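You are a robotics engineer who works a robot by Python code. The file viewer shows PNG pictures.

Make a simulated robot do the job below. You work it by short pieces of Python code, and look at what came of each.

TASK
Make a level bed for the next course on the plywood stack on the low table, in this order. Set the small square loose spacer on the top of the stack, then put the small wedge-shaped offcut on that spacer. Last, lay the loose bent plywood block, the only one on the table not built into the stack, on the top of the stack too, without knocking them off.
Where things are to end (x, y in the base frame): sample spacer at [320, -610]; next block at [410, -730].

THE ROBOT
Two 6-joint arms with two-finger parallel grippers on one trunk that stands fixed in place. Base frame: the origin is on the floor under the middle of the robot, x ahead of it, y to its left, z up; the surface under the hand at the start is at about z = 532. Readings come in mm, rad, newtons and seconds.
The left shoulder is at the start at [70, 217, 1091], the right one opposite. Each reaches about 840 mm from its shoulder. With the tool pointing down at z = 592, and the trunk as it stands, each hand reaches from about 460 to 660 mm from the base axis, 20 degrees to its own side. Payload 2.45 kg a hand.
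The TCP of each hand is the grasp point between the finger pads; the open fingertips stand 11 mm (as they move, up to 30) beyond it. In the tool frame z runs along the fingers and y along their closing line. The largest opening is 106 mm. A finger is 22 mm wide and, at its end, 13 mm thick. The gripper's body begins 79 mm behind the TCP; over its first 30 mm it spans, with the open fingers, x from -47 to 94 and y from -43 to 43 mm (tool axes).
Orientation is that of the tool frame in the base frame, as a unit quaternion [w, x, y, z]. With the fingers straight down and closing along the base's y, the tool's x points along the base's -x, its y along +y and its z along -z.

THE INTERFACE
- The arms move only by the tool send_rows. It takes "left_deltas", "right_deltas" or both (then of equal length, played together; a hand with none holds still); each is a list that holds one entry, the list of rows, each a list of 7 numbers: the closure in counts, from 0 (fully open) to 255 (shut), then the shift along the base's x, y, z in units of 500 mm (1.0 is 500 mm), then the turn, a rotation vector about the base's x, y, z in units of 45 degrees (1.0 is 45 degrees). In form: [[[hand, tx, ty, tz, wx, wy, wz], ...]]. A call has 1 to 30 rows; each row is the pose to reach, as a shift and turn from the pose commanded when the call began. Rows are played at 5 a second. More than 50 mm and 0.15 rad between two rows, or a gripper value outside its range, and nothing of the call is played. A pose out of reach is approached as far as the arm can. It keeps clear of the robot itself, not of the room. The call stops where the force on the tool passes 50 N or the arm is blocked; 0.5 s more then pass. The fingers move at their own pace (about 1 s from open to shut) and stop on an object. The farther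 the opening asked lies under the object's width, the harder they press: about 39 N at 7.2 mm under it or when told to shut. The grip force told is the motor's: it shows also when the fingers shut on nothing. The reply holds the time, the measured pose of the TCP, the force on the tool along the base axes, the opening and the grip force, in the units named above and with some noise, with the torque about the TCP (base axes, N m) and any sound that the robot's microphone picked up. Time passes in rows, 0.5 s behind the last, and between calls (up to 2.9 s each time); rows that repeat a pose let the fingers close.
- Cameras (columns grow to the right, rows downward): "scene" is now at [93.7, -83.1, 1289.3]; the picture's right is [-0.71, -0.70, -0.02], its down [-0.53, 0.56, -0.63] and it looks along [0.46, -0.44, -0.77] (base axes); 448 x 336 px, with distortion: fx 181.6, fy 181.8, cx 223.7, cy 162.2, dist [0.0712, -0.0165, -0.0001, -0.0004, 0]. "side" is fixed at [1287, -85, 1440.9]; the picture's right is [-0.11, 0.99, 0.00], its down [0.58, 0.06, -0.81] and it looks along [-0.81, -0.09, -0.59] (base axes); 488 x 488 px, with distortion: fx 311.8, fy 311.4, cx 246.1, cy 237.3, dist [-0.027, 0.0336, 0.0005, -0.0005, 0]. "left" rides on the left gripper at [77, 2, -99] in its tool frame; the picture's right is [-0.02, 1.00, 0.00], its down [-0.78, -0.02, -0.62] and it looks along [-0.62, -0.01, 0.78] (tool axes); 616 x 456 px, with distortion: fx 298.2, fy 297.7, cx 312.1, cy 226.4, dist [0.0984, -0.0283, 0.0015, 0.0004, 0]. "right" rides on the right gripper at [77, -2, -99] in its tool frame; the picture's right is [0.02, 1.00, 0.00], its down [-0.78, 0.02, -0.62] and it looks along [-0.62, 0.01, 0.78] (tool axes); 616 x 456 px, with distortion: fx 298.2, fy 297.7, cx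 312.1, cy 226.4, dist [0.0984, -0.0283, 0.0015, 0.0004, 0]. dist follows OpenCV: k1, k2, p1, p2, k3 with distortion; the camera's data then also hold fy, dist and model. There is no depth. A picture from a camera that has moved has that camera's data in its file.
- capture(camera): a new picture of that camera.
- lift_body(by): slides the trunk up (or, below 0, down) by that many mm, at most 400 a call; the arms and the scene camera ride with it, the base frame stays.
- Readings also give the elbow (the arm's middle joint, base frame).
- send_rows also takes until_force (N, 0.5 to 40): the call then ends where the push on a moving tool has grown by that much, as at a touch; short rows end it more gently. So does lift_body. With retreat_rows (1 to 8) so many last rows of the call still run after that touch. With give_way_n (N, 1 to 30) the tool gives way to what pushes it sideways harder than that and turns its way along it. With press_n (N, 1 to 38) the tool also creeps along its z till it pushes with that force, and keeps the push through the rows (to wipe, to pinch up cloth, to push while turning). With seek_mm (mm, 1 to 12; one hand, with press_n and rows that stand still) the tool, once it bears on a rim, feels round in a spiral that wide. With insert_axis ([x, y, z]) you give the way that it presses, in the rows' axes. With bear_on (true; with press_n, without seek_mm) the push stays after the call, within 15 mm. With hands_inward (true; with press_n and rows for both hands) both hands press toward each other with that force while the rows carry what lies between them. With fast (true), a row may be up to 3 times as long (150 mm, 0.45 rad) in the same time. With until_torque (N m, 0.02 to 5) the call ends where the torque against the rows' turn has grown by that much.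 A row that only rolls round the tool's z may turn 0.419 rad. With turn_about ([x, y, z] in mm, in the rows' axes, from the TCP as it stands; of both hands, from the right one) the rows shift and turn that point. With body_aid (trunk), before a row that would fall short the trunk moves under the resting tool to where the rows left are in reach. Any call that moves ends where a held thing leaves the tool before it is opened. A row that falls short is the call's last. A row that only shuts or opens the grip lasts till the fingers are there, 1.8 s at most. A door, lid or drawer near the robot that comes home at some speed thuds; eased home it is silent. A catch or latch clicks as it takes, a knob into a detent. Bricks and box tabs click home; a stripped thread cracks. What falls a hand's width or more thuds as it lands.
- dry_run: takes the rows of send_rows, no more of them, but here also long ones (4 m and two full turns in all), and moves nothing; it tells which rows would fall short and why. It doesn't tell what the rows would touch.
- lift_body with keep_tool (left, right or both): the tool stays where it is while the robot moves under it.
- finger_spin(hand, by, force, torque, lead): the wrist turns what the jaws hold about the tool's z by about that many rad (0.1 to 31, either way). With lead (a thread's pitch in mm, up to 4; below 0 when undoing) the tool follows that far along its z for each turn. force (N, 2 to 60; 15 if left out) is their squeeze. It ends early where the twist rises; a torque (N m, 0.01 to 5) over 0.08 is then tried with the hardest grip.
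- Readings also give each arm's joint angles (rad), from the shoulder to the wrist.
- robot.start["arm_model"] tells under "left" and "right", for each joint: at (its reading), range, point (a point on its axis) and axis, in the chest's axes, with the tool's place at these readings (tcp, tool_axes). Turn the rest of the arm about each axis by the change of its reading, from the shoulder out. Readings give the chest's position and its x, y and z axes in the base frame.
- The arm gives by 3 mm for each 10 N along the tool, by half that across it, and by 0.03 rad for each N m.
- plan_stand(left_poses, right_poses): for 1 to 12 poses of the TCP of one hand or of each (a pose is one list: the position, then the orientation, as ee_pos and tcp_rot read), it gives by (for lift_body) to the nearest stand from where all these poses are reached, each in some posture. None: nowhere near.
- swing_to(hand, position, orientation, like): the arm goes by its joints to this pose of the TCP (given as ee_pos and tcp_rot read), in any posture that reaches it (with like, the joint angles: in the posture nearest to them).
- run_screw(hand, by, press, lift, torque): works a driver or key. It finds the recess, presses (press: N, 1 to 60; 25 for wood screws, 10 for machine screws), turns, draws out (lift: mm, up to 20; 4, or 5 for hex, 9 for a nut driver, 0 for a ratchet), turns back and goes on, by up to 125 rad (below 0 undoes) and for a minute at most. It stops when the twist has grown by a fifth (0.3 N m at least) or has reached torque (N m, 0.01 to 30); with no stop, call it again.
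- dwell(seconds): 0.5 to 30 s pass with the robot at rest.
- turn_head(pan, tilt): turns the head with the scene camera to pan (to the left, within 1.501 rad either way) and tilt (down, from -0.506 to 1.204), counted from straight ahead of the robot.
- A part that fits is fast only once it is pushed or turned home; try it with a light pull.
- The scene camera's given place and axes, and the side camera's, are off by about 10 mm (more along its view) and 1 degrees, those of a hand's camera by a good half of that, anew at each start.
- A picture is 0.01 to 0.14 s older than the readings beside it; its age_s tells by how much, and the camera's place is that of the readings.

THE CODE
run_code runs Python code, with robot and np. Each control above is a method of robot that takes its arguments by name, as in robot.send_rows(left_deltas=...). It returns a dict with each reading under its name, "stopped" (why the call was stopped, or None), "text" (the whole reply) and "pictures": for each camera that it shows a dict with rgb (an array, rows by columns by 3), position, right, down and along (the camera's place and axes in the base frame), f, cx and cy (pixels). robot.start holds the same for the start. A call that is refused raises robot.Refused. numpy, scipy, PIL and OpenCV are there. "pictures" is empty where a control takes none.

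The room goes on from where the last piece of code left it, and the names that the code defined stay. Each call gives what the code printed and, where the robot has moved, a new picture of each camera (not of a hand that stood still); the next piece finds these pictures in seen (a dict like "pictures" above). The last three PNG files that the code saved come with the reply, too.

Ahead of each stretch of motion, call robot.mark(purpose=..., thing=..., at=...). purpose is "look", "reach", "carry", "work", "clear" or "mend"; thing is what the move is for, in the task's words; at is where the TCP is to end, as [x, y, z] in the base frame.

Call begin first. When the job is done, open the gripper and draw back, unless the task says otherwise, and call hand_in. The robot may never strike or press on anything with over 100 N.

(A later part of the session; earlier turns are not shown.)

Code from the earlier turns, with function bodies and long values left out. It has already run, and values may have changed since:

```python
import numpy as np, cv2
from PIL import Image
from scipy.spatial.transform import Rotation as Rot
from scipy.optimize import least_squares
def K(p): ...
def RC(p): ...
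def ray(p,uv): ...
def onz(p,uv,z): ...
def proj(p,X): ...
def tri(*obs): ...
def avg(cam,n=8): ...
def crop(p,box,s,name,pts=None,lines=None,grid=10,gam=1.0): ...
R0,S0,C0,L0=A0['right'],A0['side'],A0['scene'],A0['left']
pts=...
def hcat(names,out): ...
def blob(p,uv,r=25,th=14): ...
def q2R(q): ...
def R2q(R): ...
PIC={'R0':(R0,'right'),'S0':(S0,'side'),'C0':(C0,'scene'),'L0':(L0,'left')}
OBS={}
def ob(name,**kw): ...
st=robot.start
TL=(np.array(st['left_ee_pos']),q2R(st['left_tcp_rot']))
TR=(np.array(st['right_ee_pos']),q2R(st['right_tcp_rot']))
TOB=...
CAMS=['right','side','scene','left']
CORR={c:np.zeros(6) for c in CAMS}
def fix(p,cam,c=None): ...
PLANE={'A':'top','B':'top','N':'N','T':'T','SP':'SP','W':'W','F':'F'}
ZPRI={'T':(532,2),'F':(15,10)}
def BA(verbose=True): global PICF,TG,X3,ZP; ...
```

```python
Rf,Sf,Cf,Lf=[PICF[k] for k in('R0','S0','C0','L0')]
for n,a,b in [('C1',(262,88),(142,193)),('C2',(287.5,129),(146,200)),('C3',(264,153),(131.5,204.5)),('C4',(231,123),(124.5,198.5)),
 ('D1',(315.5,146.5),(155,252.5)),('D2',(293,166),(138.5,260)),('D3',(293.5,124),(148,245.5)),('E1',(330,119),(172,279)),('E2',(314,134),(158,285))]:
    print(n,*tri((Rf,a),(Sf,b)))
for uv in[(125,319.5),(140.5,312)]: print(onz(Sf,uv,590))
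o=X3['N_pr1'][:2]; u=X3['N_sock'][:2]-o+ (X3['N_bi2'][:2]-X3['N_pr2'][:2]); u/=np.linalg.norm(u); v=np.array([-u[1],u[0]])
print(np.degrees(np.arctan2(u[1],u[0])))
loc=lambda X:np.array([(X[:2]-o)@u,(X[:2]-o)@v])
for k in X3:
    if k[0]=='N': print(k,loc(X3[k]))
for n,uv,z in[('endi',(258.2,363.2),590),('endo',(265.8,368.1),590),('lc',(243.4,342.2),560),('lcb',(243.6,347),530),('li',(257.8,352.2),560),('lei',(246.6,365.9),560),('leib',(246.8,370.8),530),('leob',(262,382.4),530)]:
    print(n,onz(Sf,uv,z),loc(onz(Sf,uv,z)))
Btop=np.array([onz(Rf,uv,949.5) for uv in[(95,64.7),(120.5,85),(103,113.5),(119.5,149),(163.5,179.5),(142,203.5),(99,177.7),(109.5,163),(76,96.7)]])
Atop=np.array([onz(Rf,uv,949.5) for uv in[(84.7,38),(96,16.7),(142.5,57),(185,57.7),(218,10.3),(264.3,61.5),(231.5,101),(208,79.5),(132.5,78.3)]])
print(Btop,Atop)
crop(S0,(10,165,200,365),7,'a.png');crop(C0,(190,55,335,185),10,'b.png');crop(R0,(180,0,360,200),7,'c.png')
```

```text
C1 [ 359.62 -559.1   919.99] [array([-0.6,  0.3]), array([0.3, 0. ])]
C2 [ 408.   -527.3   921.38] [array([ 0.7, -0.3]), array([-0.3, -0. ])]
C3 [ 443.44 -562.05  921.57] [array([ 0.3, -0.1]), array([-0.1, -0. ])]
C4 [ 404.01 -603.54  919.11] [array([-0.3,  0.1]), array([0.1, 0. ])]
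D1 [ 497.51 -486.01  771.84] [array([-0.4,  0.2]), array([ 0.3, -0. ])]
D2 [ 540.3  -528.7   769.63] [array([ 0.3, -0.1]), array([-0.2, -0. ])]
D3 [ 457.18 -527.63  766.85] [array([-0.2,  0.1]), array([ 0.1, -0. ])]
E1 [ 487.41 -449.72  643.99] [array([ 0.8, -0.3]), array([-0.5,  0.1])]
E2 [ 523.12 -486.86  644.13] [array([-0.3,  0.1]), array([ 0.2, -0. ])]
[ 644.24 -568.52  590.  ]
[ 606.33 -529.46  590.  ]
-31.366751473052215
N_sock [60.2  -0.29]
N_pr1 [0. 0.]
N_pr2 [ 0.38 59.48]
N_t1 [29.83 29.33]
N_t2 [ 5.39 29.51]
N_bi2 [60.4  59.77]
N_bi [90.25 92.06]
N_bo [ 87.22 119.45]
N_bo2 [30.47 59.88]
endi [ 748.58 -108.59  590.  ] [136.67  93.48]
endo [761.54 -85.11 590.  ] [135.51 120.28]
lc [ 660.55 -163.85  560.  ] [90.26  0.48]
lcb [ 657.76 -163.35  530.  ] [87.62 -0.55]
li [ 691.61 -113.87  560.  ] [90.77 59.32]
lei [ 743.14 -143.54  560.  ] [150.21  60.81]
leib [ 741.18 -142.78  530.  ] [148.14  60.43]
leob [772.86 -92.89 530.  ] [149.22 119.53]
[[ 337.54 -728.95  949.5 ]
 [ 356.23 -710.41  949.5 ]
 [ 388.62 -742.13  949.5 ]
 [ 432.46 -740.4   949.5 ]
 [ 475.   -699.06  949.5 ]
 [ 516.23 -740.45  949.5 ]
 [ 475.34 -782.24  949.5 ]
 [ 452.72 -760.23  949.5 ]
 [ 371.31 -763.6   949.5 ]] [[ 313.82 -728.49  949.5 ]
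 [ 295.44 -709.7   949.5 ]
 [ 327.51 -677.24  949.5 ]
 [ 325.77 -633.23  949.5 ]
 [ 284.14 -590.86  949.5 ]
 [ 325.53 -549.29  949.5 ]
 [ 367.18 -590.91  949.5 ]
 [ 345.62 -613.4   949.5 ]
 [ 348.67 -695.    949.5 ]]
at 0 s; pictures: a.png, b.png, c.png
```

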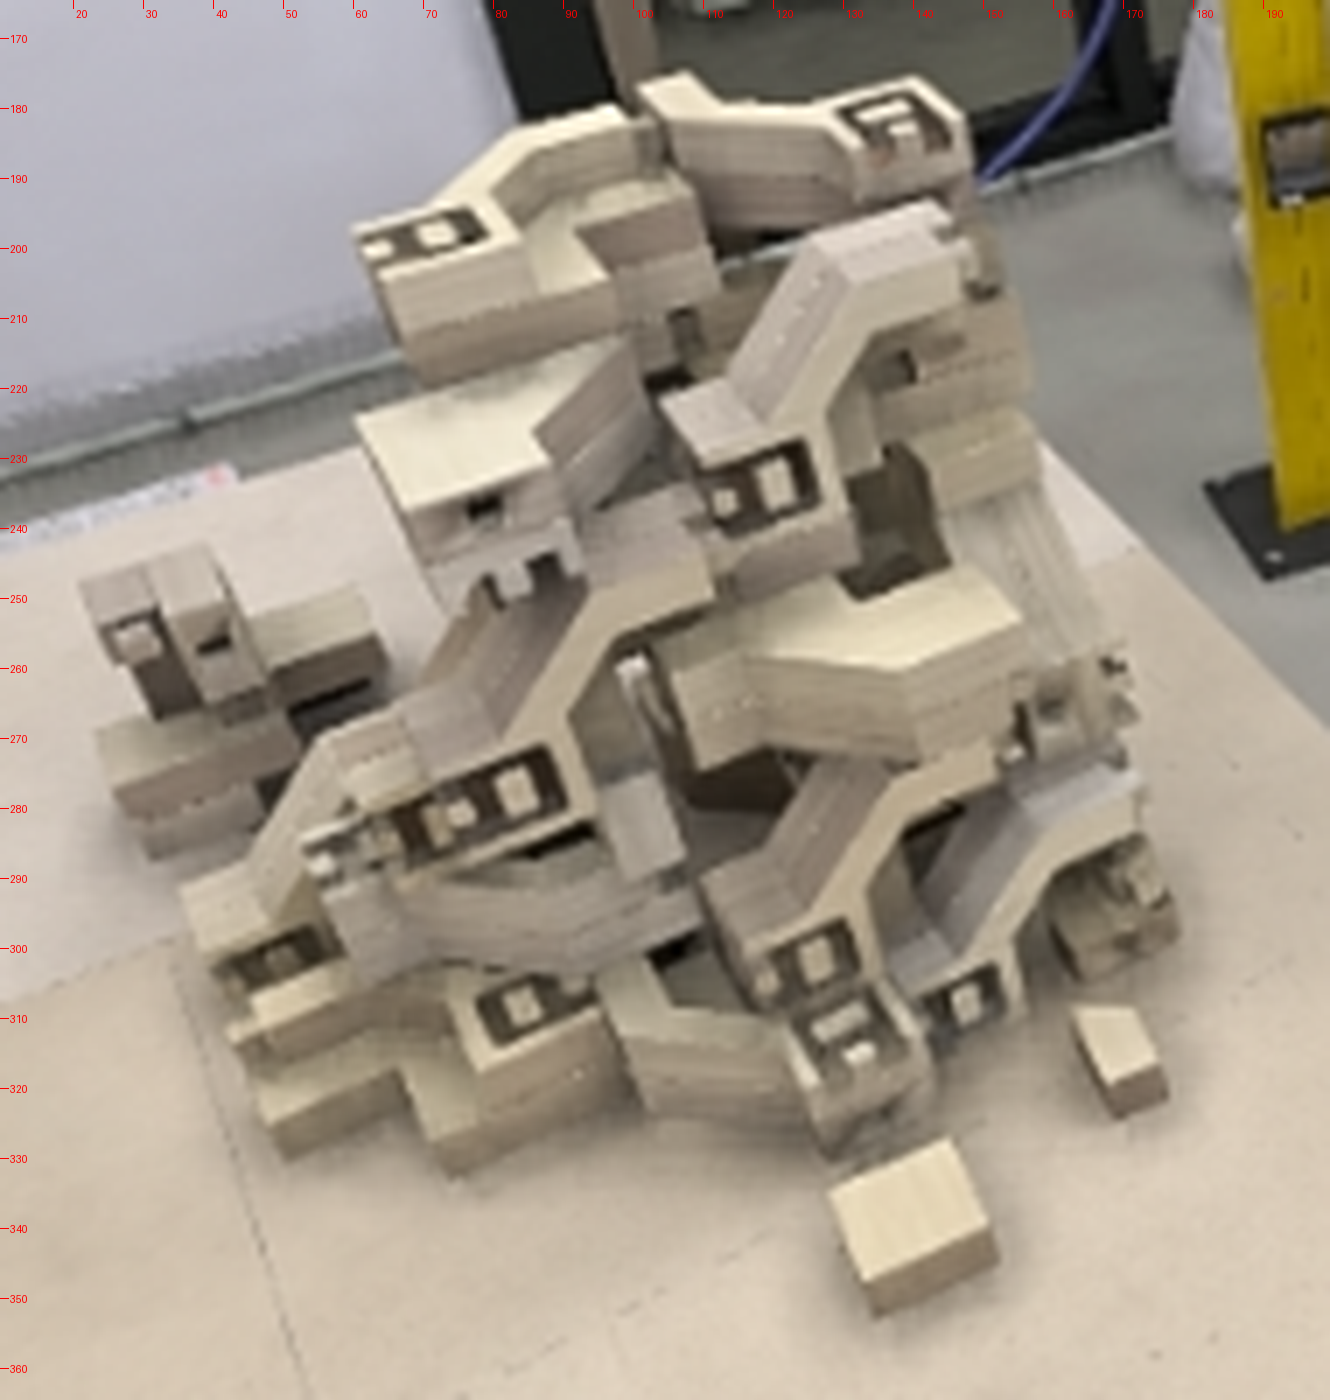

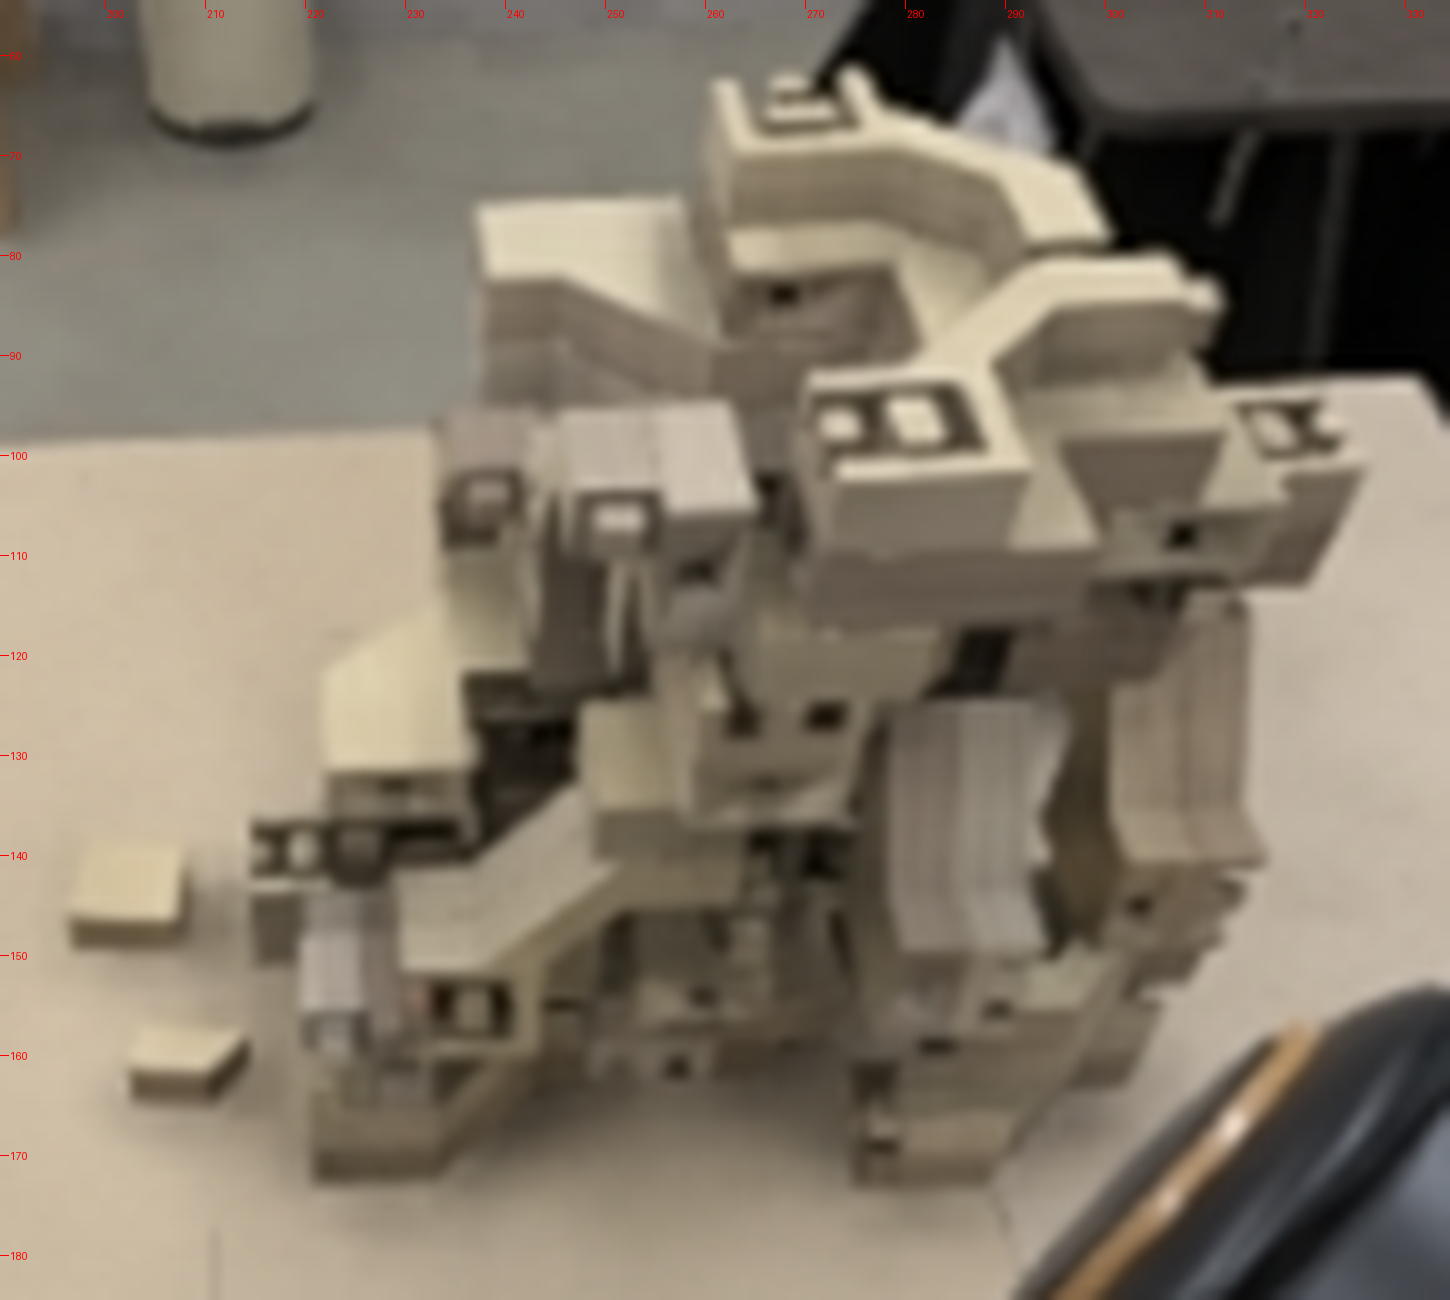

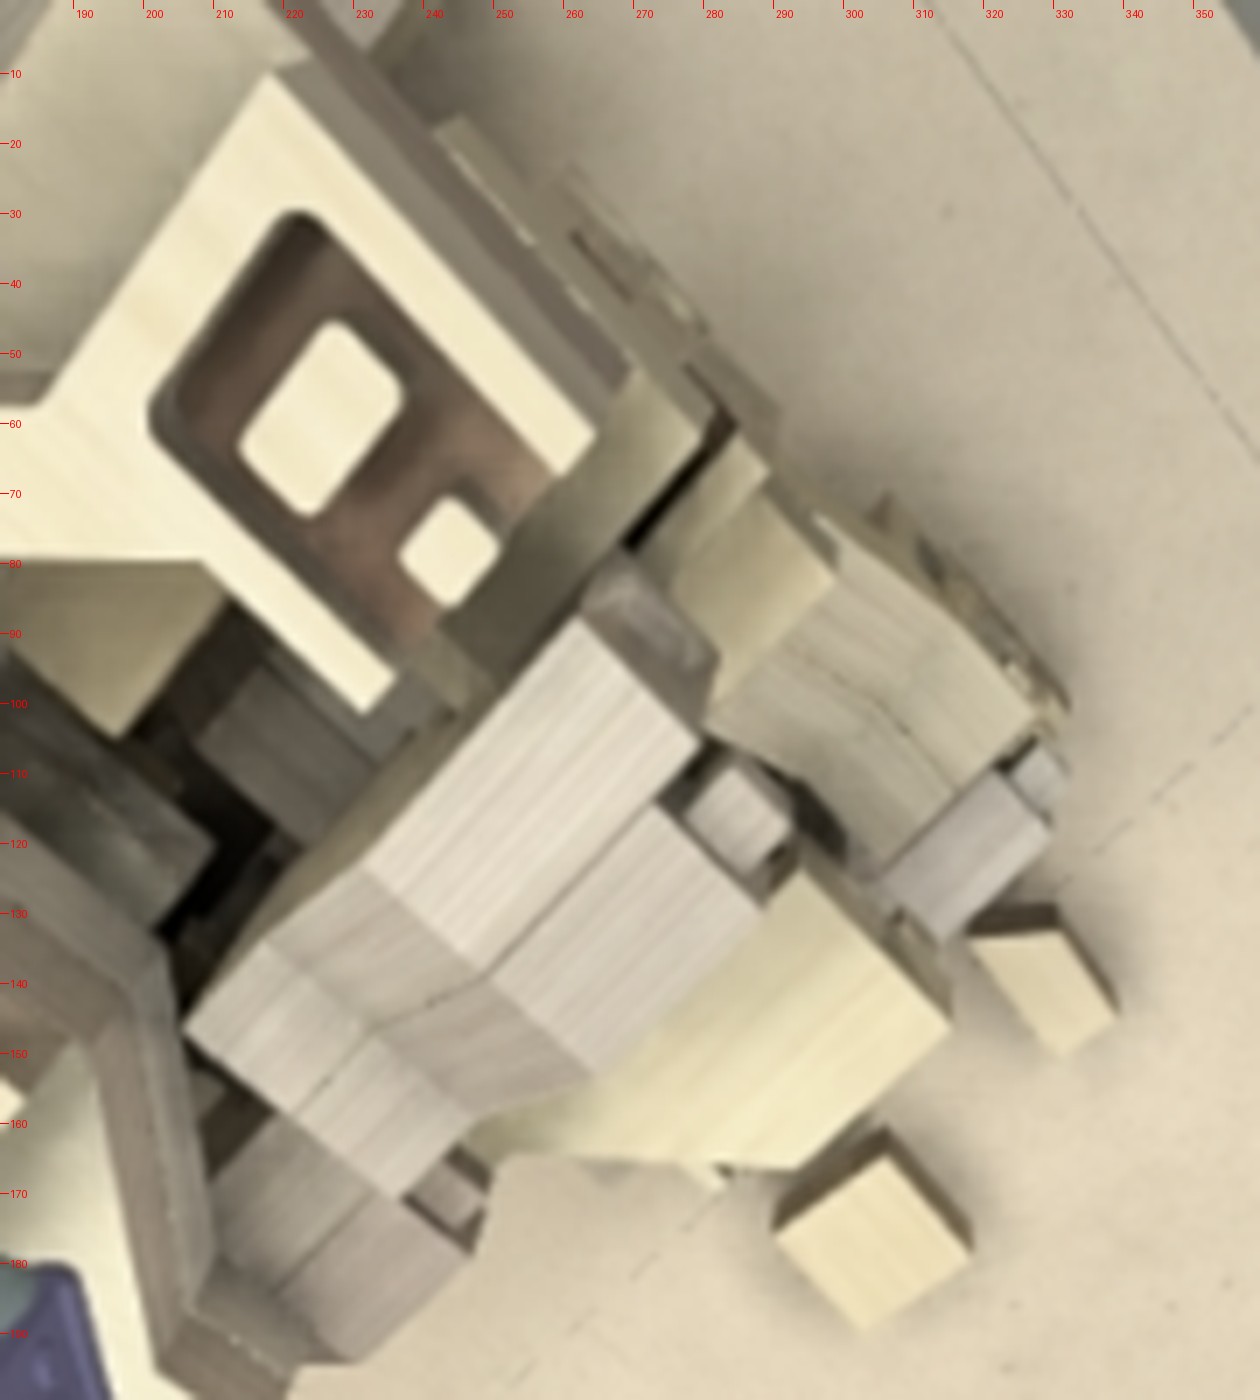

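```python
AM=robot.start['arm_model']['right']
q0=np.array(AM['at']); JP=np.array(AM['point']); JA=np.array(AM['axis']); JR=np.array(AM['range'])
CH=np.array(st['chest position']); CA=np.array(st['chest axes'])
print(CH+CA.T@AM['tcp'],CH+CA@AM['tcp'],st['right_ee_pos'])
print(CH+CA.T@robot.start['arm_model']['left']['tcp'],CH+CA@robot.start['arm_model']['left']['tcp'],st['left_ee_pos'])
print(CH+CA.T@JP[3],st['right_elbow'],CH+CA.T@JP[1])
print(np.array(AM['tool_axes'])@CA)
print(st['text'])
```

```text
[ 353.57 -478.52 1216.56] [ 356.84 -474.27 1222.39] [336.9, -499.2, 1214.7]
[ 411.08  354.95 1062.55] [ 409.96  353.49 1038.87] [397.0, 338.0, 1076.1]
[  61.18 -416.41 1315.23] [60.7, -414.2, 1317.7] [  70.11 -217.79 1091.84]
[[-1.   -0.01  0.01]
 [-0.01  1.   -0.01]
 [-0.01 -0.01 -1.  ]]
time_s: 0.0
left_ee_pos: [397.0, 338.0, 1076.1]
left_tcp_rot: [-0.001, -0.005, 1.0, 0.002]
left_wrist_force: [-0.7, -0.2, 0.2]
left_moment: [-0.03, -0.01, 0.0]
left_finger_gap: 106.1
left_gripper_force: 0.2
left_joint angles: [0.012, 2.482, 0.0, 1.866, 2.478, -1.363, 0.188]
left_elbow: [94.5, 400.2, 1325.4]
right_ee_pos: [336.9, -499.2, 1214.7]
right_tcp_rot: [-0.001, -0.003, 1.0, 0.001]
right_wrist_force: [-0.4, -0.6, -0.7]
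right_moment: [0.02, 0.0, -0.02]
right_finger_gap: 106.0
right_gripper_force: 0.0
right_joint angles: [0.173, 2.41, 0.0, 1.386, 2.363, -1.892, -0.14]
right_elbow: [60.7, -414.2, 1317.7]
trunk travel left (down, up): [-564.0, 376.0]
chest position: [-14.1, -19.6, 1093.8]
chest axes: [[0.9999, -0.0001, 0.013], [-0.0001, 0.9999, 0.0169], [-0.013, -0.0169, 0.9998]]
head pan, tilt: [-0.792, 0.883]
at 0 s; pictures: none, as the robot has not moved
```

```python
U_,_,V_=np.linalg.svd(CA); CAo=U_@V_
W=lambda p:CAo.T@(CH+CAo.T@np.array(p))
JPw=np.array([W(p) for p in JP]); JAw=np.array([CAo.T@CAo.T@a/max(1e-9,np.linalg.norm(a)) for a in JA])
tcp0=W(AM['tcp']); U_,_,V_=np.linalg.svd(CAo.T@CAo.T@np.array(AM['tool_axes']).T); Rt0=U_@V_
print(tcp0,Rt0)
def FK(q,h=0):
    R=np.eye(3);t=CAo[2]*h;P=[]
    for i in range(7):
        P.append(R@JPw[i]+t)
        if i==2: continue
        Ri=cv2.Rodrigues(JAw[i]*(q[i]-q0[i]))[0]
        t=t+R@(JPw[i]-Ri@JPw[i]); R=R@Ri
    return R@tcp0+t,R@Rt0,np.array(P)
I6=[0,1,3,4,5,6]
def IK(p,R,h,qs):
    def f(x):
        q=np.zeros(7);q[I6]=x;a,b,_=FK(q,h)
        return np.r_[a-p,200*cv2.Rodrigues(b@R.T)[0].ravel()]
    s=least_squares(f,np.clip(np.array(qs)[I6],JR[I6,0]+1e-4,JR[I6,1]-1e-4),bounds=(JR[I6,0],JR[I6,1]),max_nfev=60)
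    q=np.zeros(7);q[I6]=s.x;return q,np.linalg.norm(s.fun)
def TOOL(yaw,tilt=0):
    # yaw: direction of tool x (camera side); tilt>0: wrist leans toward the camera side
    return Rot.from_euler('z',yaw-180,degrees=True).as_matrix()@Rot.from_euler('y',-tilt,degrees=True).as_matrix()@np.diag([-1.,1,-1])
def allIK(p,R,h,n=14):
    rs=np.random.RandomState(0);out=[]
    for i in range(n):
        q,e=IK(p,R,h,q0 if i==0 else rs.uniform(JR[:,0],JR[:,1]))
        if e<1 and not any(np.abs(q-o).max()<.05 for o in out): out.append(q)
    return out
cands={'sp20':((684,-508.3,550),TOOL(130,20)),'sp25':((684,-508.3,550),TOOL(130,25)),'spP':((320,-610,970),TOOL(135,22)),
'w':((576,-439,550),TOOL(38,0)),'wP':((320,-610,1000),TOOL(45,0)),'wP2':((320,-610,1000),TOOL(135,0)),'N':((678,-82,580),TOOL(195,20)),'NP':((418,-710,1000),TOOL(181,20))}
for k,(p,R) in cands.items():
    for h in(0,-100,-200,-300):
        for q in allIK(np.array(p,float),R,h): print(k,h,q,'elbow',FK(q,h)[2][3].round())
```

```text
[ 337.79 -499.03 1212.79] [[-1.   -0.01 -0.  ]
 [-0.01  1.    0.  ]
 [ 0.    0.   -1.  ]]
sp20 -300 [ 1.26  0.38  0.    0.43 -0.08 -1.42  0.53] elbow [ 333. -339.  735.]
sp25 -200 [ 1.09  0.35  0.    0.4  -0.11 -1.16  0.61] elbow [ 322. -333.  789.]
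sp25 -300 [ 1.11  0.38  0.    0.69 -0.08 -1.46  0.55] elbow [ 322. -339.  693.]
spP -300 [ 0.34  2.32  0.    1.24  1.99 -1.79  0.42] elbow [  17. -452.  985.]
w -100 [ 0.75  0.38  0.    0.73  0.26 -1.53  2.2 ] elbow [ 270. -343.  809.]
w -200 [ 0.76  0.44  0.    1.02  0.3  -1.82  2.24] elbow [ 268. -356.  714.]
wP -200 [ 0.1   2.25  0.    1.07  2.13 -1.98  1.93] elbow [  67. -467. 1075.]
wP2 -200 [ 0.1   2.25  0.    1.07  2.13 -1.98  0.36] elbow [  67. -467. 1075.]
N -100 [ 0.81 -0.23  0.    0.72 -0.14 -1.22 -0.09] elbow [ 290. -163.  816.]
N -200 [ 0.83 -0.26  0.    1.   -0.16 -1.51 -0.11] elbow [ 293. -152.  721.]
N -300 [ 0.96 -0.28  0.    1.08 -0.15 -1.73 -0.11] elbow [ 313. -147.  654.]
NP 0 [ 0.03  1.8   0.    1.04  1.91 -1.42 -0.54] elbow [  83. -527. 1153.]
NP 0 [ 0.75  1.34  0.    1.04  1.16 -1.81 -0.56] elbow [ 124. -526. 1056.]
NP -100 [-0.22  2.1   0.    0.78  2.31 -1.5  -0.69] elbow [ 117. -493. 1126.]
at 0 s; pictures: none, as the robot has not moved
```

```python
qd=np.array([.8,.5,0,1.,.3,-1.6,.5])
for k in('spP','wP','wP2','NP'):
    p,R=cands[k]
    for h in(50,100,150,200,250,300,350):
        for dz in (0,60):
            qq=qd.copy(); qq[6]=2 if k=='wP' else .3
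            q,e=IK(np.array(p,float)+[0,0,dz],R,h,qq)
            if e<1: print(k,h,dz,q,'elbow',FK(q,h)[2][3].round())
s2=np.sqrt(.5)
BOX=[(-420,-156,615,895,530,951),(-160,-80,615,830,530,922),(-160,-60,800,960,530,892),(-160,-100,615,700,530,772),(-160,-50,615,700,530,745),(-160,-5,615,700,530,700),(-160,10,693,850,530,772),(-160,28,615,810,530,652),(-160,55,800,862,530,591),(-420,-20,800,1050,530,780)]
def dstack(P):
    P=np.atleast_2d(P);Q=np.c_[(P[:,0]+P[:,1])*s2,(P[:,0]-P[:,1])*s2,P[:,2]]
    return np.min([np.linalg.norm(np.maximum(0,np.maximum(np.array(b[0::2])-Q,Q-np.array(b[1::2]))),axis=1) for b in BOX],0)
def handpts(p,R,gap=106):
    g=gap/2
    L=[(x,s*y,z) for s in(-1,1) for x in(-12,12) for y,z in((g+13,15),(g+22,-18),(g+24,-50),(g,15))]
    L+=[(x,y,z) for x in(-47,0,50,94) for y in(-43,0,43) for z in(-79,-110,-140)]
    return p+np.array(L)@R.T
def clear(q,h,gap=106):
    p,R,P=FK(q,h); seg=lambda a,b:a+np.linspace(0,1,12)[:,None]*(b-a)
    return dict(hand=round(dstack(handpts(p,R,gap)).min()),wrist=round(dstack(seg(P[5],p-R[:,2]*130)).min()-50),fore=round(dstack(seg(P[3],P[5])).min()-55),up=round(dstack(seg(P[1],P[3])).min()-60))
for k,h in(('sp25',-200),('w',-100),('N',-100),('spP',200),('wP',300),('NP',200)):
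    p,R=cands[k];qq=qd.copy(); qq[6]=2 if k[0]=='w' else .3
    q,e=IK(np.array(p,float),R,h,qq);print(k,round(e),clear(q,h,76))
def boxlines(pic,b):
    c=np.array([[(a+bb)*s2,(a-bb)*s2,z] for a in b[0:2] for bb in b[2:4] for z in b[4:6]]);u=proj(pic,c)
    return [[u[i],u[j]] for i in range(8) for j in range(i) if bin(i^j).count('1')==1]
crop(C0,(190,55,335,185),8,'b.png',lines=sum([boxlines(Cf,b) for b in BOX],[]))
```

```text
wP 350 0 [-0.69  1.57  0.    1.43  1.66 -0.9   2.19] elbow [  75. -539. 1415.]
wP2 350 0 [-0.69  1.57  0.    1.43  1.66 -0.9   0.62] elbow [  75. -539. 1415.]
NP 50 60 [ 0.84  1.3   0.    1.03  1.08 -1.86 -0.57] elbow [ 134. -524. 1105.]
NP 100 60 [ 0.27  1.57  0.    1.09  1.59 -1.51 -0.5 ] elbow [  83. -536. 1192.]
NP 200 0 [-0.27  1.57  0.    1.09  1.87 -1.04 -0.59] elbow [  82. -537. 1276.]
NP 250 0 [ 0.    1.3   0.    1.02  1.51 -1.14 -0.6 ] elbow [  83. -526. 1255.]
NP 300 0 [ 0.12  1.15  0.    0.91  1.36 -1.14 -0.68] elbow [  98. -510. 1266.]
NP 300 60 [-0.03  1.34  0.    1.04  1.55 -1.14 -0.59] elbow [  81. -529. 1314.]
NP 350 0 [ 0.26  1.01  0.    0.73  1.23 -1.1  -0.81] elbow [ 122. -492. 1290.]
NP 350 60 [ 0.1   1.17  0.    0.94  1.38 -1.14 -0.66] elbow [  94. -515. 1323.]
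sp25 0 {'hand': 9, 'wrist': 52, 'fore': 30, 'up': 104}
w 0 {'hand': 17, 'wrist': 24, 'fore': 11, 'up': 124}
N 0 {'hand': 278, 'wrist': 320, 'fore': 261, 'up': 271}
spP 85 {'hand': 0, 'wrist': 73, 'fore': 153, 'up': 308}
wP 21 {'hand': 23, 'wrist': 121, 'fore': 203, 'up': 395}
NP 1 {'hand': 31, 'wrist': 121, 'fore': 198, 'up': 310}
at 0 s; pictures: b.png
```

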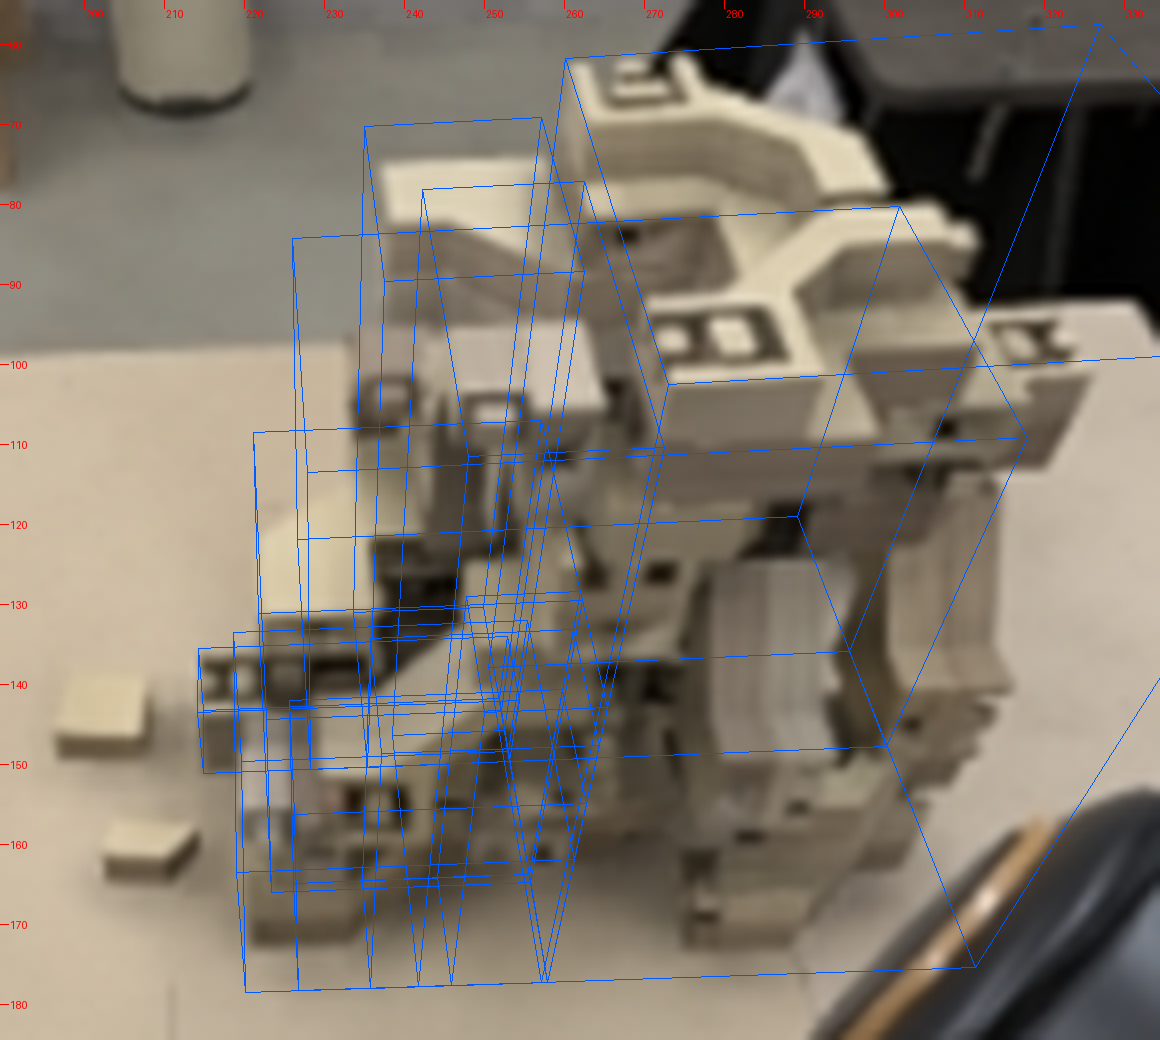

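```python
import time
t0=time.time()
seeds=[np.array([.8,.6,0,1.,.4,-1.6,.5]),np.array([.1,2.3,0,1.2,2.2,-1.6,.5])]
def both(p,R,h):
    out=[]
    for s in seeds:
        for j7 in(-2,0,2):
            s=s.copy();s[6]=j7
            q,e=IK(np.array(p,float),R,h,s)
            if e<1:
                if not any(np.abs(q-o).max()<.05 for o in out): out.append(q)
                break
    return out
for yaw in(45,135,225):
    for h in(-300,-250,-200,-100,0,100,200,300,370):
        for q in both((320,-610,970),TOOL(yaw,24),h): print('sp',yaw,h,q)
print(time.time()-t0)
for k in cands:
    p,R=cands[k]; print(k,robot.plan_stand(right_poses=[list(map(float,p))+R2q(R)])['text'])
```

```text
sp 45 -200 [ 0.01  2.3   0.    1.29  1.87 -1.98  2.02]
sp 45 300 [-0.09  1.03  0.    1.46  0.7  -1.7   2.27]
sp 45 370 [ 0.    0.82  0.    1.26  0.47 -1.6   2.16]
sp 135 -300 [ 0.38  2.3   0.    1.28  1.96 -1.77  0.44]
sp 135 -250 [ 0.56  2.08  0.    1.48  1.74 -1.84  0.56]
sp 135 370 [-0.96  1.57  0.    1.62  0.71 -0.48  1.56]
sp 225 -250 [ 0.19  2.16  0.    0.89  2.36 -1.98 -1.23]
sp 225 -200 [ 0.45  1.94  0.    1.11  2.11 -1.98 -1.09]
sp 225 370 [-0.44  1.19  0.    1.11  1.92 -0.95 -1.56]
2.3579604625701904
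sp20 by: None
sp25 by: None
spP by: -300.0
w by: -200.0
wP by: -200.0
wP2 by: -200.0
N by: -300.0
NP by: 0.0
at 0 s; pictures: scene, side
```

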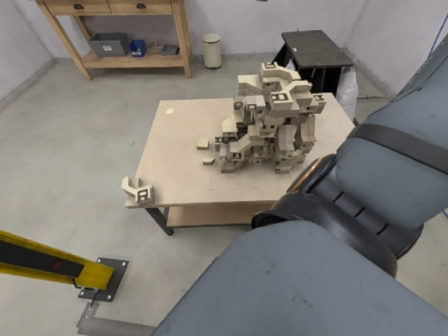

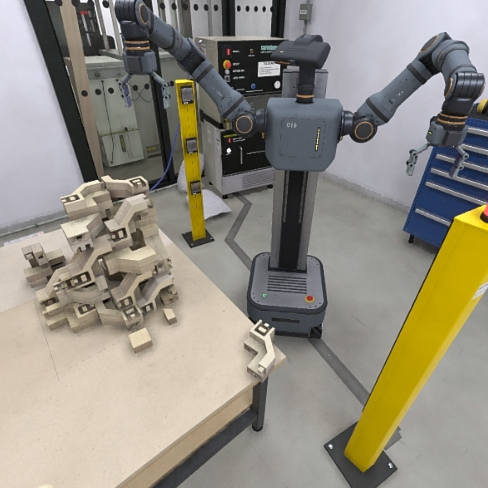

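```python
def ps(p,R): return robot.plan_stand(right_poses=[list(map(float,p))+R2q(R)])['text']
for t in(26,28,30,33,36,40): print('sp',t,ps((684,-508.3,550),TOOL(130,t)), ps((684,-508.3,550),TOOL(-50,-t)))
for t in(10,20,25): print('w',t,ps((576,-439,550),TOOL(38,t)),ps((320,-610,1000),TOOL(45,t)))
for t in(25,30,35): print('spP',t,ps((320,-610,970),TOOL(45,t)))
def mkrows(p0,R0_,poses):
    return [[float(g)]+list((np.array(p,float)-p0)/500)+list(Rot.from_matrix(R@R0_.T).as_rotvec()/(np.pi/4)) for p,R,g in poses]
r=robot.dry_run(right_deltas=[mkrows(*TR,[((684,-508.3,750),TOOL(130,25),0)])]);print(r['text'])
r=robot.dry_run(right_deltas=[mkrows(*TR,[((684,-508.3,850),TOOL(130,25),0)])]);print(r['text'])
r=robot.dry_run(right_deltas=[mkrows(*TR,[((660,-460,950),TOOL(130,25),0)])]);print(r['text'],r.keys())
```

```text
sp 26 by: None by: None
sp 28 by: -300.0 by: -300.0
sp 30 by: -300.0 by: -300.0
sp 33 by: -300.0 by: -300.0
sp 36 by: -300.0 by: -300.0
sp 40 by: -300.0 by: -300.0
w 10 by: -200.0 by: -200.0
w 20 by: None by: 300.0
w 25 by: None by: 300.0
spP 25 by: 300.0
spP 30 by: 200.0
spP 35 by: 200.0
right hand would fall short: row 1 (row 1: joint 2 at its end (1 is at the shoulder); short by 134.0 mm and 0.227 rad; another posture of the arm reaches the last pose; with body_aid the robot looks for a place from which the rows are in reach)
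right hand would fall short: row 1 (row 1: joint 2 at its end (1 is at the shoulder); short by 116.0 mm and 0.227 rad; another posture of the arm reaches the last pose; with body_aid the robot looks for a place from which the rows are in reach)
right hand would fall short: row 1 (row 1: joint 2 at its end (1 is at the shoulder); short by 128.0 mm and 0.297 rad; another posture of the arm reaches the last pose; with body_aid the robot looks for a place from which the rows are in reach) dict_keys(['stopped', 'text', 'right hand would fall short', 'pictures'])
at 0 s; pictures: scene, side
```

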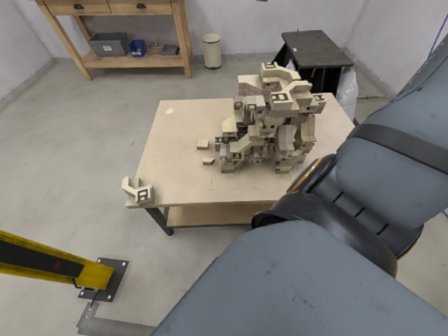

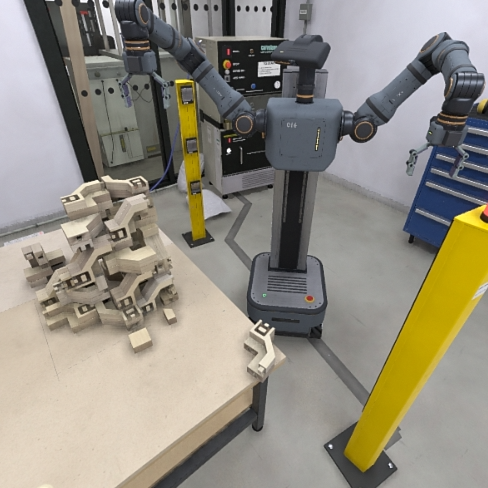

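```python
Rsp=TOOL(130,28); 
for pe in[(650,-465,1080),(655,-475,1000),(665,-485,900)]:
    qe,e=IK(np.array(pe,float),Rsp,0,[1.3,.4,0,.7,-.1,-1.5,.5]);print(pe,qe,e)
    for s in np.linspace(0,1,9):
        q=q0+(qe-q0)*s;p,R,P=FK(q,0)
        d=(np.array(pe)-tcp0);t=np.clip((p-tcp0)@d/(d@d),0,1)
        print('  ',p.round(),R[:,2],round(np.linalg.norm(p-tcp0-t*d)),clear(q,0))
psp=np.array([684,-508.3,550.5])-Rsp[:,2]*16.5; print(psp)
for h in(-120,-160,-200,-250):
    q,e=IK(psp,Rsp,h,qd);print('sp',h,q,round(e),clear(q,h,76))
for t in(12,15,18):
    R=TOOL(38,t);p=np.array([575,-440.5,549])-R[:,2]*19
    for h in(-60,-100,-150):
        q,e=IK(p,R,h,[.8,.4,0,1,.3,-1.6,2]);print('w',t,h,q,round(e),clear(q,h,56))
    R=TOOL(45,t);p=np.array([320,-610,999])-R[:,2]*19
    for h in(300,340,370):
        for dz in(0,35):
            q,e=IK(p+[0,0,dz],R,h,[.1,1,0,1.3,.7,-1.6,2]);print('  wP',t,h,dz,q,round(e))
```

```text
(650, -465, 1080) [ 1.39  0.29  0.    0.94 -0.25 -1.92  0.46] 0.0004639937807064028
   [ 338. -499. 1213.] [-0.  0. -1.] 0 {'hand': 247, 'wrist': 345, 'fore': 386, 'up': 360}
   [ 328. -587. 1186.] [ 0.13 -0.03 -0.99] 92 {'hand': 218, 'wrist': 314, 'fore': 327, 'up': 325}
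   [ 333. -654. 1138.] [ 0.21 -0.06 -0.98] 171 {'hand': 169, 'wrist': 264, 'fore': 255, 'up': 255}
   [ 359. -693. 1081.] [ 0.26 -0.08 -0.96] 229 {'hand': 109, 'wrist': 205, 'fore': 183, 'up': 187}
   [ 406. -700. 1028.] [ 0.28 -0.09 -0.96] 257 {'hand': 54, 'wrist': 152, 'fore': 122, 'up': 130}
   [ 471. -677.  994.] [ 0.28 -0.12 -0.95] 248 {'hand': 19, 'wrist': 117, 'fore': 81, 'up': 92}
   [ 541. -627.  989.] [ 0.27 -0.16 -0.95] 200 {'hand': 34, 'wrist': 133, 'fore': 70, 'up': 77}
   [ 605. -554. 1018.] [ 0.27 -0.24 -0.93] 115 {'hand': 91, 'wrist': 195, 'fore': 110, 'up': 106}
   [ 650. -465. 1080.] [ 0.3  -0.36 -0.88] 0 {'hand': 201, 'wrist': 298, 'fore': 172, 'up': 167}
(655, -475, 1000) [ 1.18  0.33  0.    1.05 -0.16 -1.84  0.51] 1.1593828079623528e-12
   [ 338. -499. 1213.] [-0.  0. -1.] 0 {'hand': 247, 'wrist': 345, 'fore': 386, 'up': 360}
   [ 333. -582. 1179.] [ 0.11 -0.03 -0.99] 89 {'hand': 212, 'wrist': 307, 'fore': 326, 'up': 325}
   [ 341. -645. 1128.] [ 0.18 -0.06 -0.98] 164 {'hand': 160, 'wrist': 255, 'fore': 255, 'up': 257}
   [ 368. -683. 1068.] [ 0.23 -0.09 -0.97] 217 {'hand': 98, 'wrist': 193, 'fore': 183, 'up': 189}
   [ 412. -692. 1011.] [ 0.25 -0.12 -0.96] 240 {'hand': 39, 'wrist': 135, 'fore': 119, 'up': 132}
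   [ 471. -673.  968.] [ 0.25 -0.15 -0.96] 229 {'hand': 0, 'wrist': 92, 'fore': 71, 'up': 93}
   [ 538. -627.  949.] [ 0.25 -0.19 -0.95] 183 {'hand': 6, 'wrist': 99, 'fore': 49, 'up': 74}
   [ 603. -560.  959.] [ 0.27 -0.26 -0.93] 104 {'hand': 48, 'wrist': 142, 'fore': 77, 'up': 87}
   [ 655. -475. 1000.] [ 0.3  -0.36 -0.88] 0 {'hand': 151, 'wrist': 237, 'fore': 133, 'up': 129}
(665, -485, 900) [ 1.01  0.35  0.    1.02 -0.1  -1.66  0.57] 5.907341372570309e-13
   [ 338. -499. 1213.] [-0.  0. -1.] 0 {'hand': 247, 'wrist': 345, 'fore': 386, 'up': 360}
   [ 340. -582. 1175.] [ 0.11 -0.03 -0.99] 88 {'hand': 208, 'wrist': 303, 'fore': 324, 'up': 324}
   [ 352. -647. 1119.] [ 0.19 -0.07 -0.98] 161 {'hand': 151, 'wrist': 246, 'fore': 253, 'up': 256}
   [ 378. -687. 1053.] [ 0.23 -0.1  -0.97] 211 {'hand': 83, 'wrist': 178, 'fore': 179, 'up': 189}
   [ 420. -699.  987.] [ 0.25 -0.13 -0.96] 233 {'hand': 15, 'wrist': 111, 'fore': 111, 'up': 133}
   [ 475. -683.  930.] [ 0.25 -0.17 -0.95] 222 {'hand': 0, 'wrist': 53, 'fore': 56, 'up': 95}
   [ 539. -639.  892.] [ 0.25 -0.21 -0.94] 177 {'hand': 0, 'wrist': 43, 'fore': 23, 'up': 78}
   [ 605. -571.  881.] [ 0.26 -0.28 -0.92] 102 {'hand': 10, 'wrist': 82, 'fore': 41, 'up': 85}
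   [ 665. -485.  900.] [ 0.3  -0.36 -0.88] 0 {'hand': 116, 'wrist': 182, 'fore': 101, 'up': 114}
[ 679.02 -502.37  565.07]
sp -120 [ 1.09  0.32  0.    0.19 -0.19 -0.91  0.7 ] 2 {'hand': 9, 'wrist': 55, 'fore': 39, 'up': 115}
sp -160 [ 0.96  0.34  0.    0.56 -0.12 -1.15  0.65] 0 {'hand': 10, 'wrist': 56, 'fore': 36, 'up': 115}
sp -200 [ 0.94  0.35  0.    0.71 -0.09 -1.28  0.63] 0 {'hand': 10, 'wrist': 56, 'fore': 29, 'up': 108}
sp -250 [ 0.97  0.37  0.    0.82 -0.09 -1.41  0.6 ] 0 {'hand': 10, 'wrist': 56, 'fore': 15, 'up': 101}
w 12 -60 [ 1.04  0.29  0.    0.19 -0.04 -1.35  2.23] 8 {'hand': 33, 'wrist': 54, 'fore': 57, 'up': 124}
w 12 -100 [ 1.    0.3   0.    0.38 -0.03 -1.53  2.22] 0 {'hand': 37, 'wrist': 57, 'fore': 53, 'up': 123}
w 12 -150 [ 0.92  0.32  0.    0.68  0.01 -1.75  2.21] 0 {'hand': 37, 'wrist': 57, 'fore': 46, 'up': 121}
  wP 12 300 0 [-0.48  1.57  0.    1.54  1.41 -1.29  2.39] 8
  wP 12 300 35 [-0.38  1.57  0.    1.53  1.42 -1.42  2.37] 18
  wP 12 340 0 [-0.34  1.33  0.    1.51  1.17 -1.37  2.34] 0
  wP 12 340 35 [-0.49  1.57  0.    1.54  1.41 -1.27  2.39] 6
  wP 12 370 0 [-0.24  1.15  0.    1.44  1.   -1.43  2.27] 0
  wP 12 370 35 [-0.37  1.36  0.    1.52  1.2  -1.35  2.36] 0
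w 15 -60 [ 1.04  0.27  0.    0.19 -0.09 -1.37  2.25] 14 {'hand': 37, 'wrist': 58, 'fore': 65, 'up': 127}
w 15 -100 [ 1.1   0.28  0.    0.19 -0.1  -1.46  2.24] 3 {'hand': 41, 'wrist': 62, 'fore': 64, 'up': 124}
w 15 -150 [ 0.98  0.3   0.    0.56 -0.06 -1.73  2.21] 0 {'hand': 42, 'wrist': 63, 'fore': 57, 'up': 125}
  wP 15 300 0 [-0.48  1.57  0.    1.57  1.36 -1.31  2.43] 3
  wP 15 300 35 [-0.38  1.57  0.    1.56  1.37 -1.44  2.41] 12
  wP 15 340 0 [-0.25  1.23  0.    1.5   1.03 -1.49  2.33] 0
  wP 15 340 35 [-0.49  1.57  0.    1.57  1.36 -1.29  2.43] 1
  wP 15 370 0 [-0.18  1.09  0.    1.43  0.89 -1.51  2.27] 0
  wP 15 370 35 [-0.26  1.25  0.    1.52  1.06 -1.48  2.34] 0
w 18 -60 [ 1.04  0.26  0.    0.19 -0.13 -1.38  2.27] 19 {'hand': 40, 'wrist': 62, 'fore': 72, 'up': 131}
w 18 -100 [ 1.1   0.26  0.    0.19 -0.15 -1.48  2.26] 8 {'hand': 44, 'wrist': 66, 'fore': 71, 'up': 128}
w 18 -150 [ 1.07  0.27  0.    0.39 -0.14 -1.68  2.22] 0 {'hand': 47, 'wrist': 69, 'fore': 67, 'up': 127}
  wP 18 300 0 [-0.31  1.38  0.    1.58  1.15 -1.51  2.41] 0
  wP 18 300 35 [-0.38  1.57  0.    1.59  1.33 -1.46  2.44] 6
  wP 18 340 0 [-0.18  1.15  0.    1.5   0.91 -1.58  2.31] 0
  wP 18 340 35 [-0.28  1.34  0.    1.57  1.1  -1.53  2.39] 0
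  wP 18 370 0 [-0.13  1.03  0.    1.43  0.79 -1.58  2.26] 0
  wP 18 370 35 [-0.19  1.17  0.    1.51  0.93 -1.58  2.32] 0
at 0 s; pictures: none, as the robot has not moved
```

```python
def swing_eval(qa,qb,h=0,n=15):
    pa=FK(qa,h)[0];pb=FK(qb,h)[0];d=pb-pa;dev=0;zm=1e9;cl=1e9
    for s in np.linspace(0,1,n):
        q=qa+(qb-qa)*s;p=FK(q,h)[0];t=np.clip((p-pa)@d/(d@d),0,1)
        dev=max(dev,np.linalg.norm(p-pa-t*d));zm=min(zm,p[2]);cl=min(cl,min(clear(q,h).values()))
    return round(dev),round(min(pa[2],pb[2])-zm),cl
for pe in[(560,-540,1080),(600,-520,1080),(600,-560,1080),(640,-520,1080),(680,-500,1080),(560,-560,1120),(620,-540,1120),(680,-500,1150)]:
  for yaw,t in((130,28),(150,35),(165,40)):
    qe,e=IK(np.array(pe,float),TOOL(yaw,t),0,[1.1,.6,0,1,.2,-1.7,.3])
    if e<1: print(pe,yaw,t,qe,swing_eval(q0,qe))
```

```text
(560, -540, 1080) 150 35 [ 1.03  0.75  0.    1.5   0.4  -1.98  0.24] (150, 34, 75)
(560, -540, 1080) 165 40 [ 0.91  0.93  0.    1.56  0.74 -1.8   0.14] (123, 22, 77)
(600, -520, 1080) 150 35 [ 1.13  0.59  0.    1.37  0.21 -1.94  0.19] (179, 48, 64)
(600, -520, 1080) 165 40 [ 1.03  0.73  0.    1.45  0.52 -1.82  0.06] (153, 35, 74)
(600, -560, 1080) 130 28 [ 1.33  0.52  0.    1.03 -0.08 -1.94  0.34] (215, 59, 49)
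(600, -560, 1080) 150 35 [ 1.16  0.66  0.    1.26  0.24 -1.87  0.13] (175, 40, 70)
(600, -560, 1080) 165 40 [ 1.07  0.79  0.    1.33  0.55 -1.76 -0.02] (149, 27, 76)
(640, -520, 1080) 130 28 [ 1.42  0.39  0.    0.87 -0.19 -1.86  0.39] (249, 81, 23)
(640, -520, 1080) 150 35 [ 1.24  0.5   0.    1.16  0.09 -1.82  0.14] (207, 58, 49)
(640, -520, 1080) 165 40 [ 1.15  0.61  0.    1.26  0.37 -1.75 -0.03] (180, 44, 65)
(680, -500, 1080) 130 28 [ 1.62  0.31  0.    0.47 -0.29 -1.67  0.46] (298, 109, 0)
(680, -500, 1080) 150 35 [ 1.35  0.4   0.    0.94 -0.02 -1.71  0.14] (240, 75, 28)
(680, -500, 1080) 165 40 [ 1.25  0.49  0.    1.08  0.23 -1.67 -0.06] (211, 57, 51)
(560, -560, 1120) 150 35 [ 1.2   0.72  0.    1.36  0.3  -2.    0.13] (163, 51, 80)
(560, -560, 1120) 165 40 [ 1.1   0.86  0.    1.43  0.63 -1.88  0.02] (137, 37, 80)
(620, -540, 1120) 130 28 [ 1.51  0.43  0.    0.83 -0.21 -1.9   0.33] (250, 97, 46)
(620, -540, 1120) 150 35 [ 1.34  0.54  0.    1.12  0.08 -1.88  0.08] (206, 72, 75)
(620, -540, 1120) 165 40 [ 1.25  0.65  0.    1.21  0.37 -1.81 -0.08] (179, 56, 82)
(680, -500, 1150) 150 35 [ 1.62  0.36  0.    0.69 -0.13 -1.7   0.1 ] (271, 121, 46)
(680, -500, 1150) 165 40 [ 1.5   0.44  0.    0.88  0.12 -1.7  -0.11] (237, 99, 72)
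at 0 s; pictures: none, as the robot has not moved
```

```python
def show(r):
    global ST
    ST=r
    print('stopped',r['stopped'],'t',r['time_s'],'pos',r['right_ee_pos'],'rot',r['right_tcp_rot'],'F',r['right_wrist_force'],'M',r['right_moment'],'gap',r['right_finger_gap'],r['right_gripper_force'],'q',r['right_joint angles'],'h',round(r['chest position'][2]-CH[2],1))
    ex=[l for l in r['text'].split('\n') if not l.startswith(('left_','right_','time_s','chest','head pan','trunk travel'))]
    if ex: print(ex)
def cur(): return np.array(ST['right_ee_pos'],float),q2R(ST['right_tcp_rot'])
def curh(): return ST['chest position'][2]-CH[2]
pe=np.array([600,-520,1085.]);Re=TOOL(160,38)
qe,e=IK(pe,Re,0,[1.1,.6,0,1,.2,-1.7,.3]);print(qe,e,swing_eval(q0,qe))
robot.mark(purpose='reach',thing='small square loose spacer',at=[679,-502,565])
try:
    show(robot.swing_to(hand='right',position=list(pe),orientation=R2q(Re),like=list(qe)))
except robot.Refused as ex: print('refused',ex)
```

```text
[ 1.08  0.67  0.    1.42  0.4  -1.88  0.09] 8.951710553915076e-13 (164, 42, 74)
stopped None t 2.1 pos [597.9, -520.8, 1084.4] rot [0.319, 0.163, 0.932, -0.055] F [0.1, 1.0, -0.6] M [0.0, 0.02, 0.01] gap 106.0 0.1 q [-0.319, 2.454, 0.0, 1.428, 2.227, -0.742, 0.379] h 1.2
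at 2 s; pictures: scene, right, side
```

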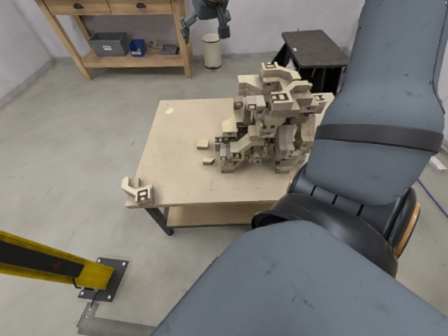

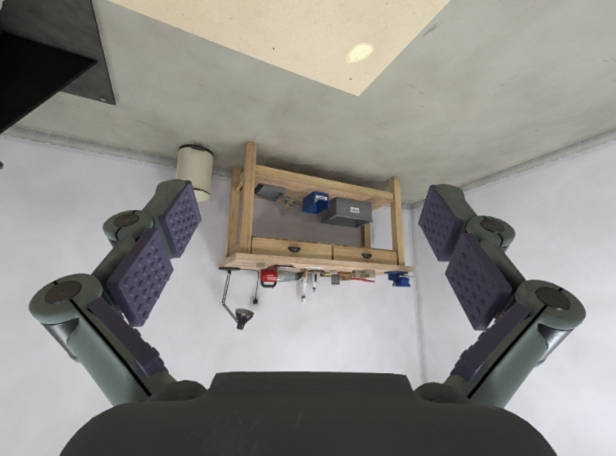

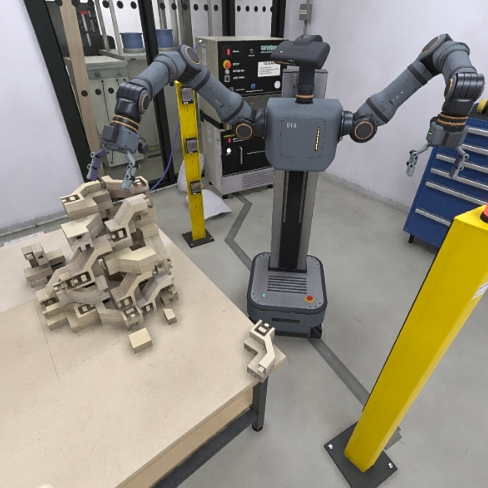

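```python
qc=np.array(ST['right_joint angles']);print(FK(qc,curh())[0])
out=[]
for x in(600,640,680,720):
 for y in(-520,-480,-440):
  for z in(1000,1040,1080):
   for yaw,t in((130,28),(140,40),(160,40),(150,50),(165,55)):
    qe,e=IK(np.array([x,y,z],float),TOOL(yaw,t),0,[1.1,.6,0,1,.2,-1.7,.3])
    if e<1 and qe[1]<.55: out.append(((x,y,z),yaw,t,qe,swing_eval(qc,qe,n=11)))
out=[o for o in out if o[4][0]<195 and o[4][1]<40]
out.sort(key=lambda o:-o[4][2])
for o in out[:25]: print(o)
```

```text
[ 596.76 -520.73 1085.76]
at 2 s; pictures: none, as the robot has not moved
```

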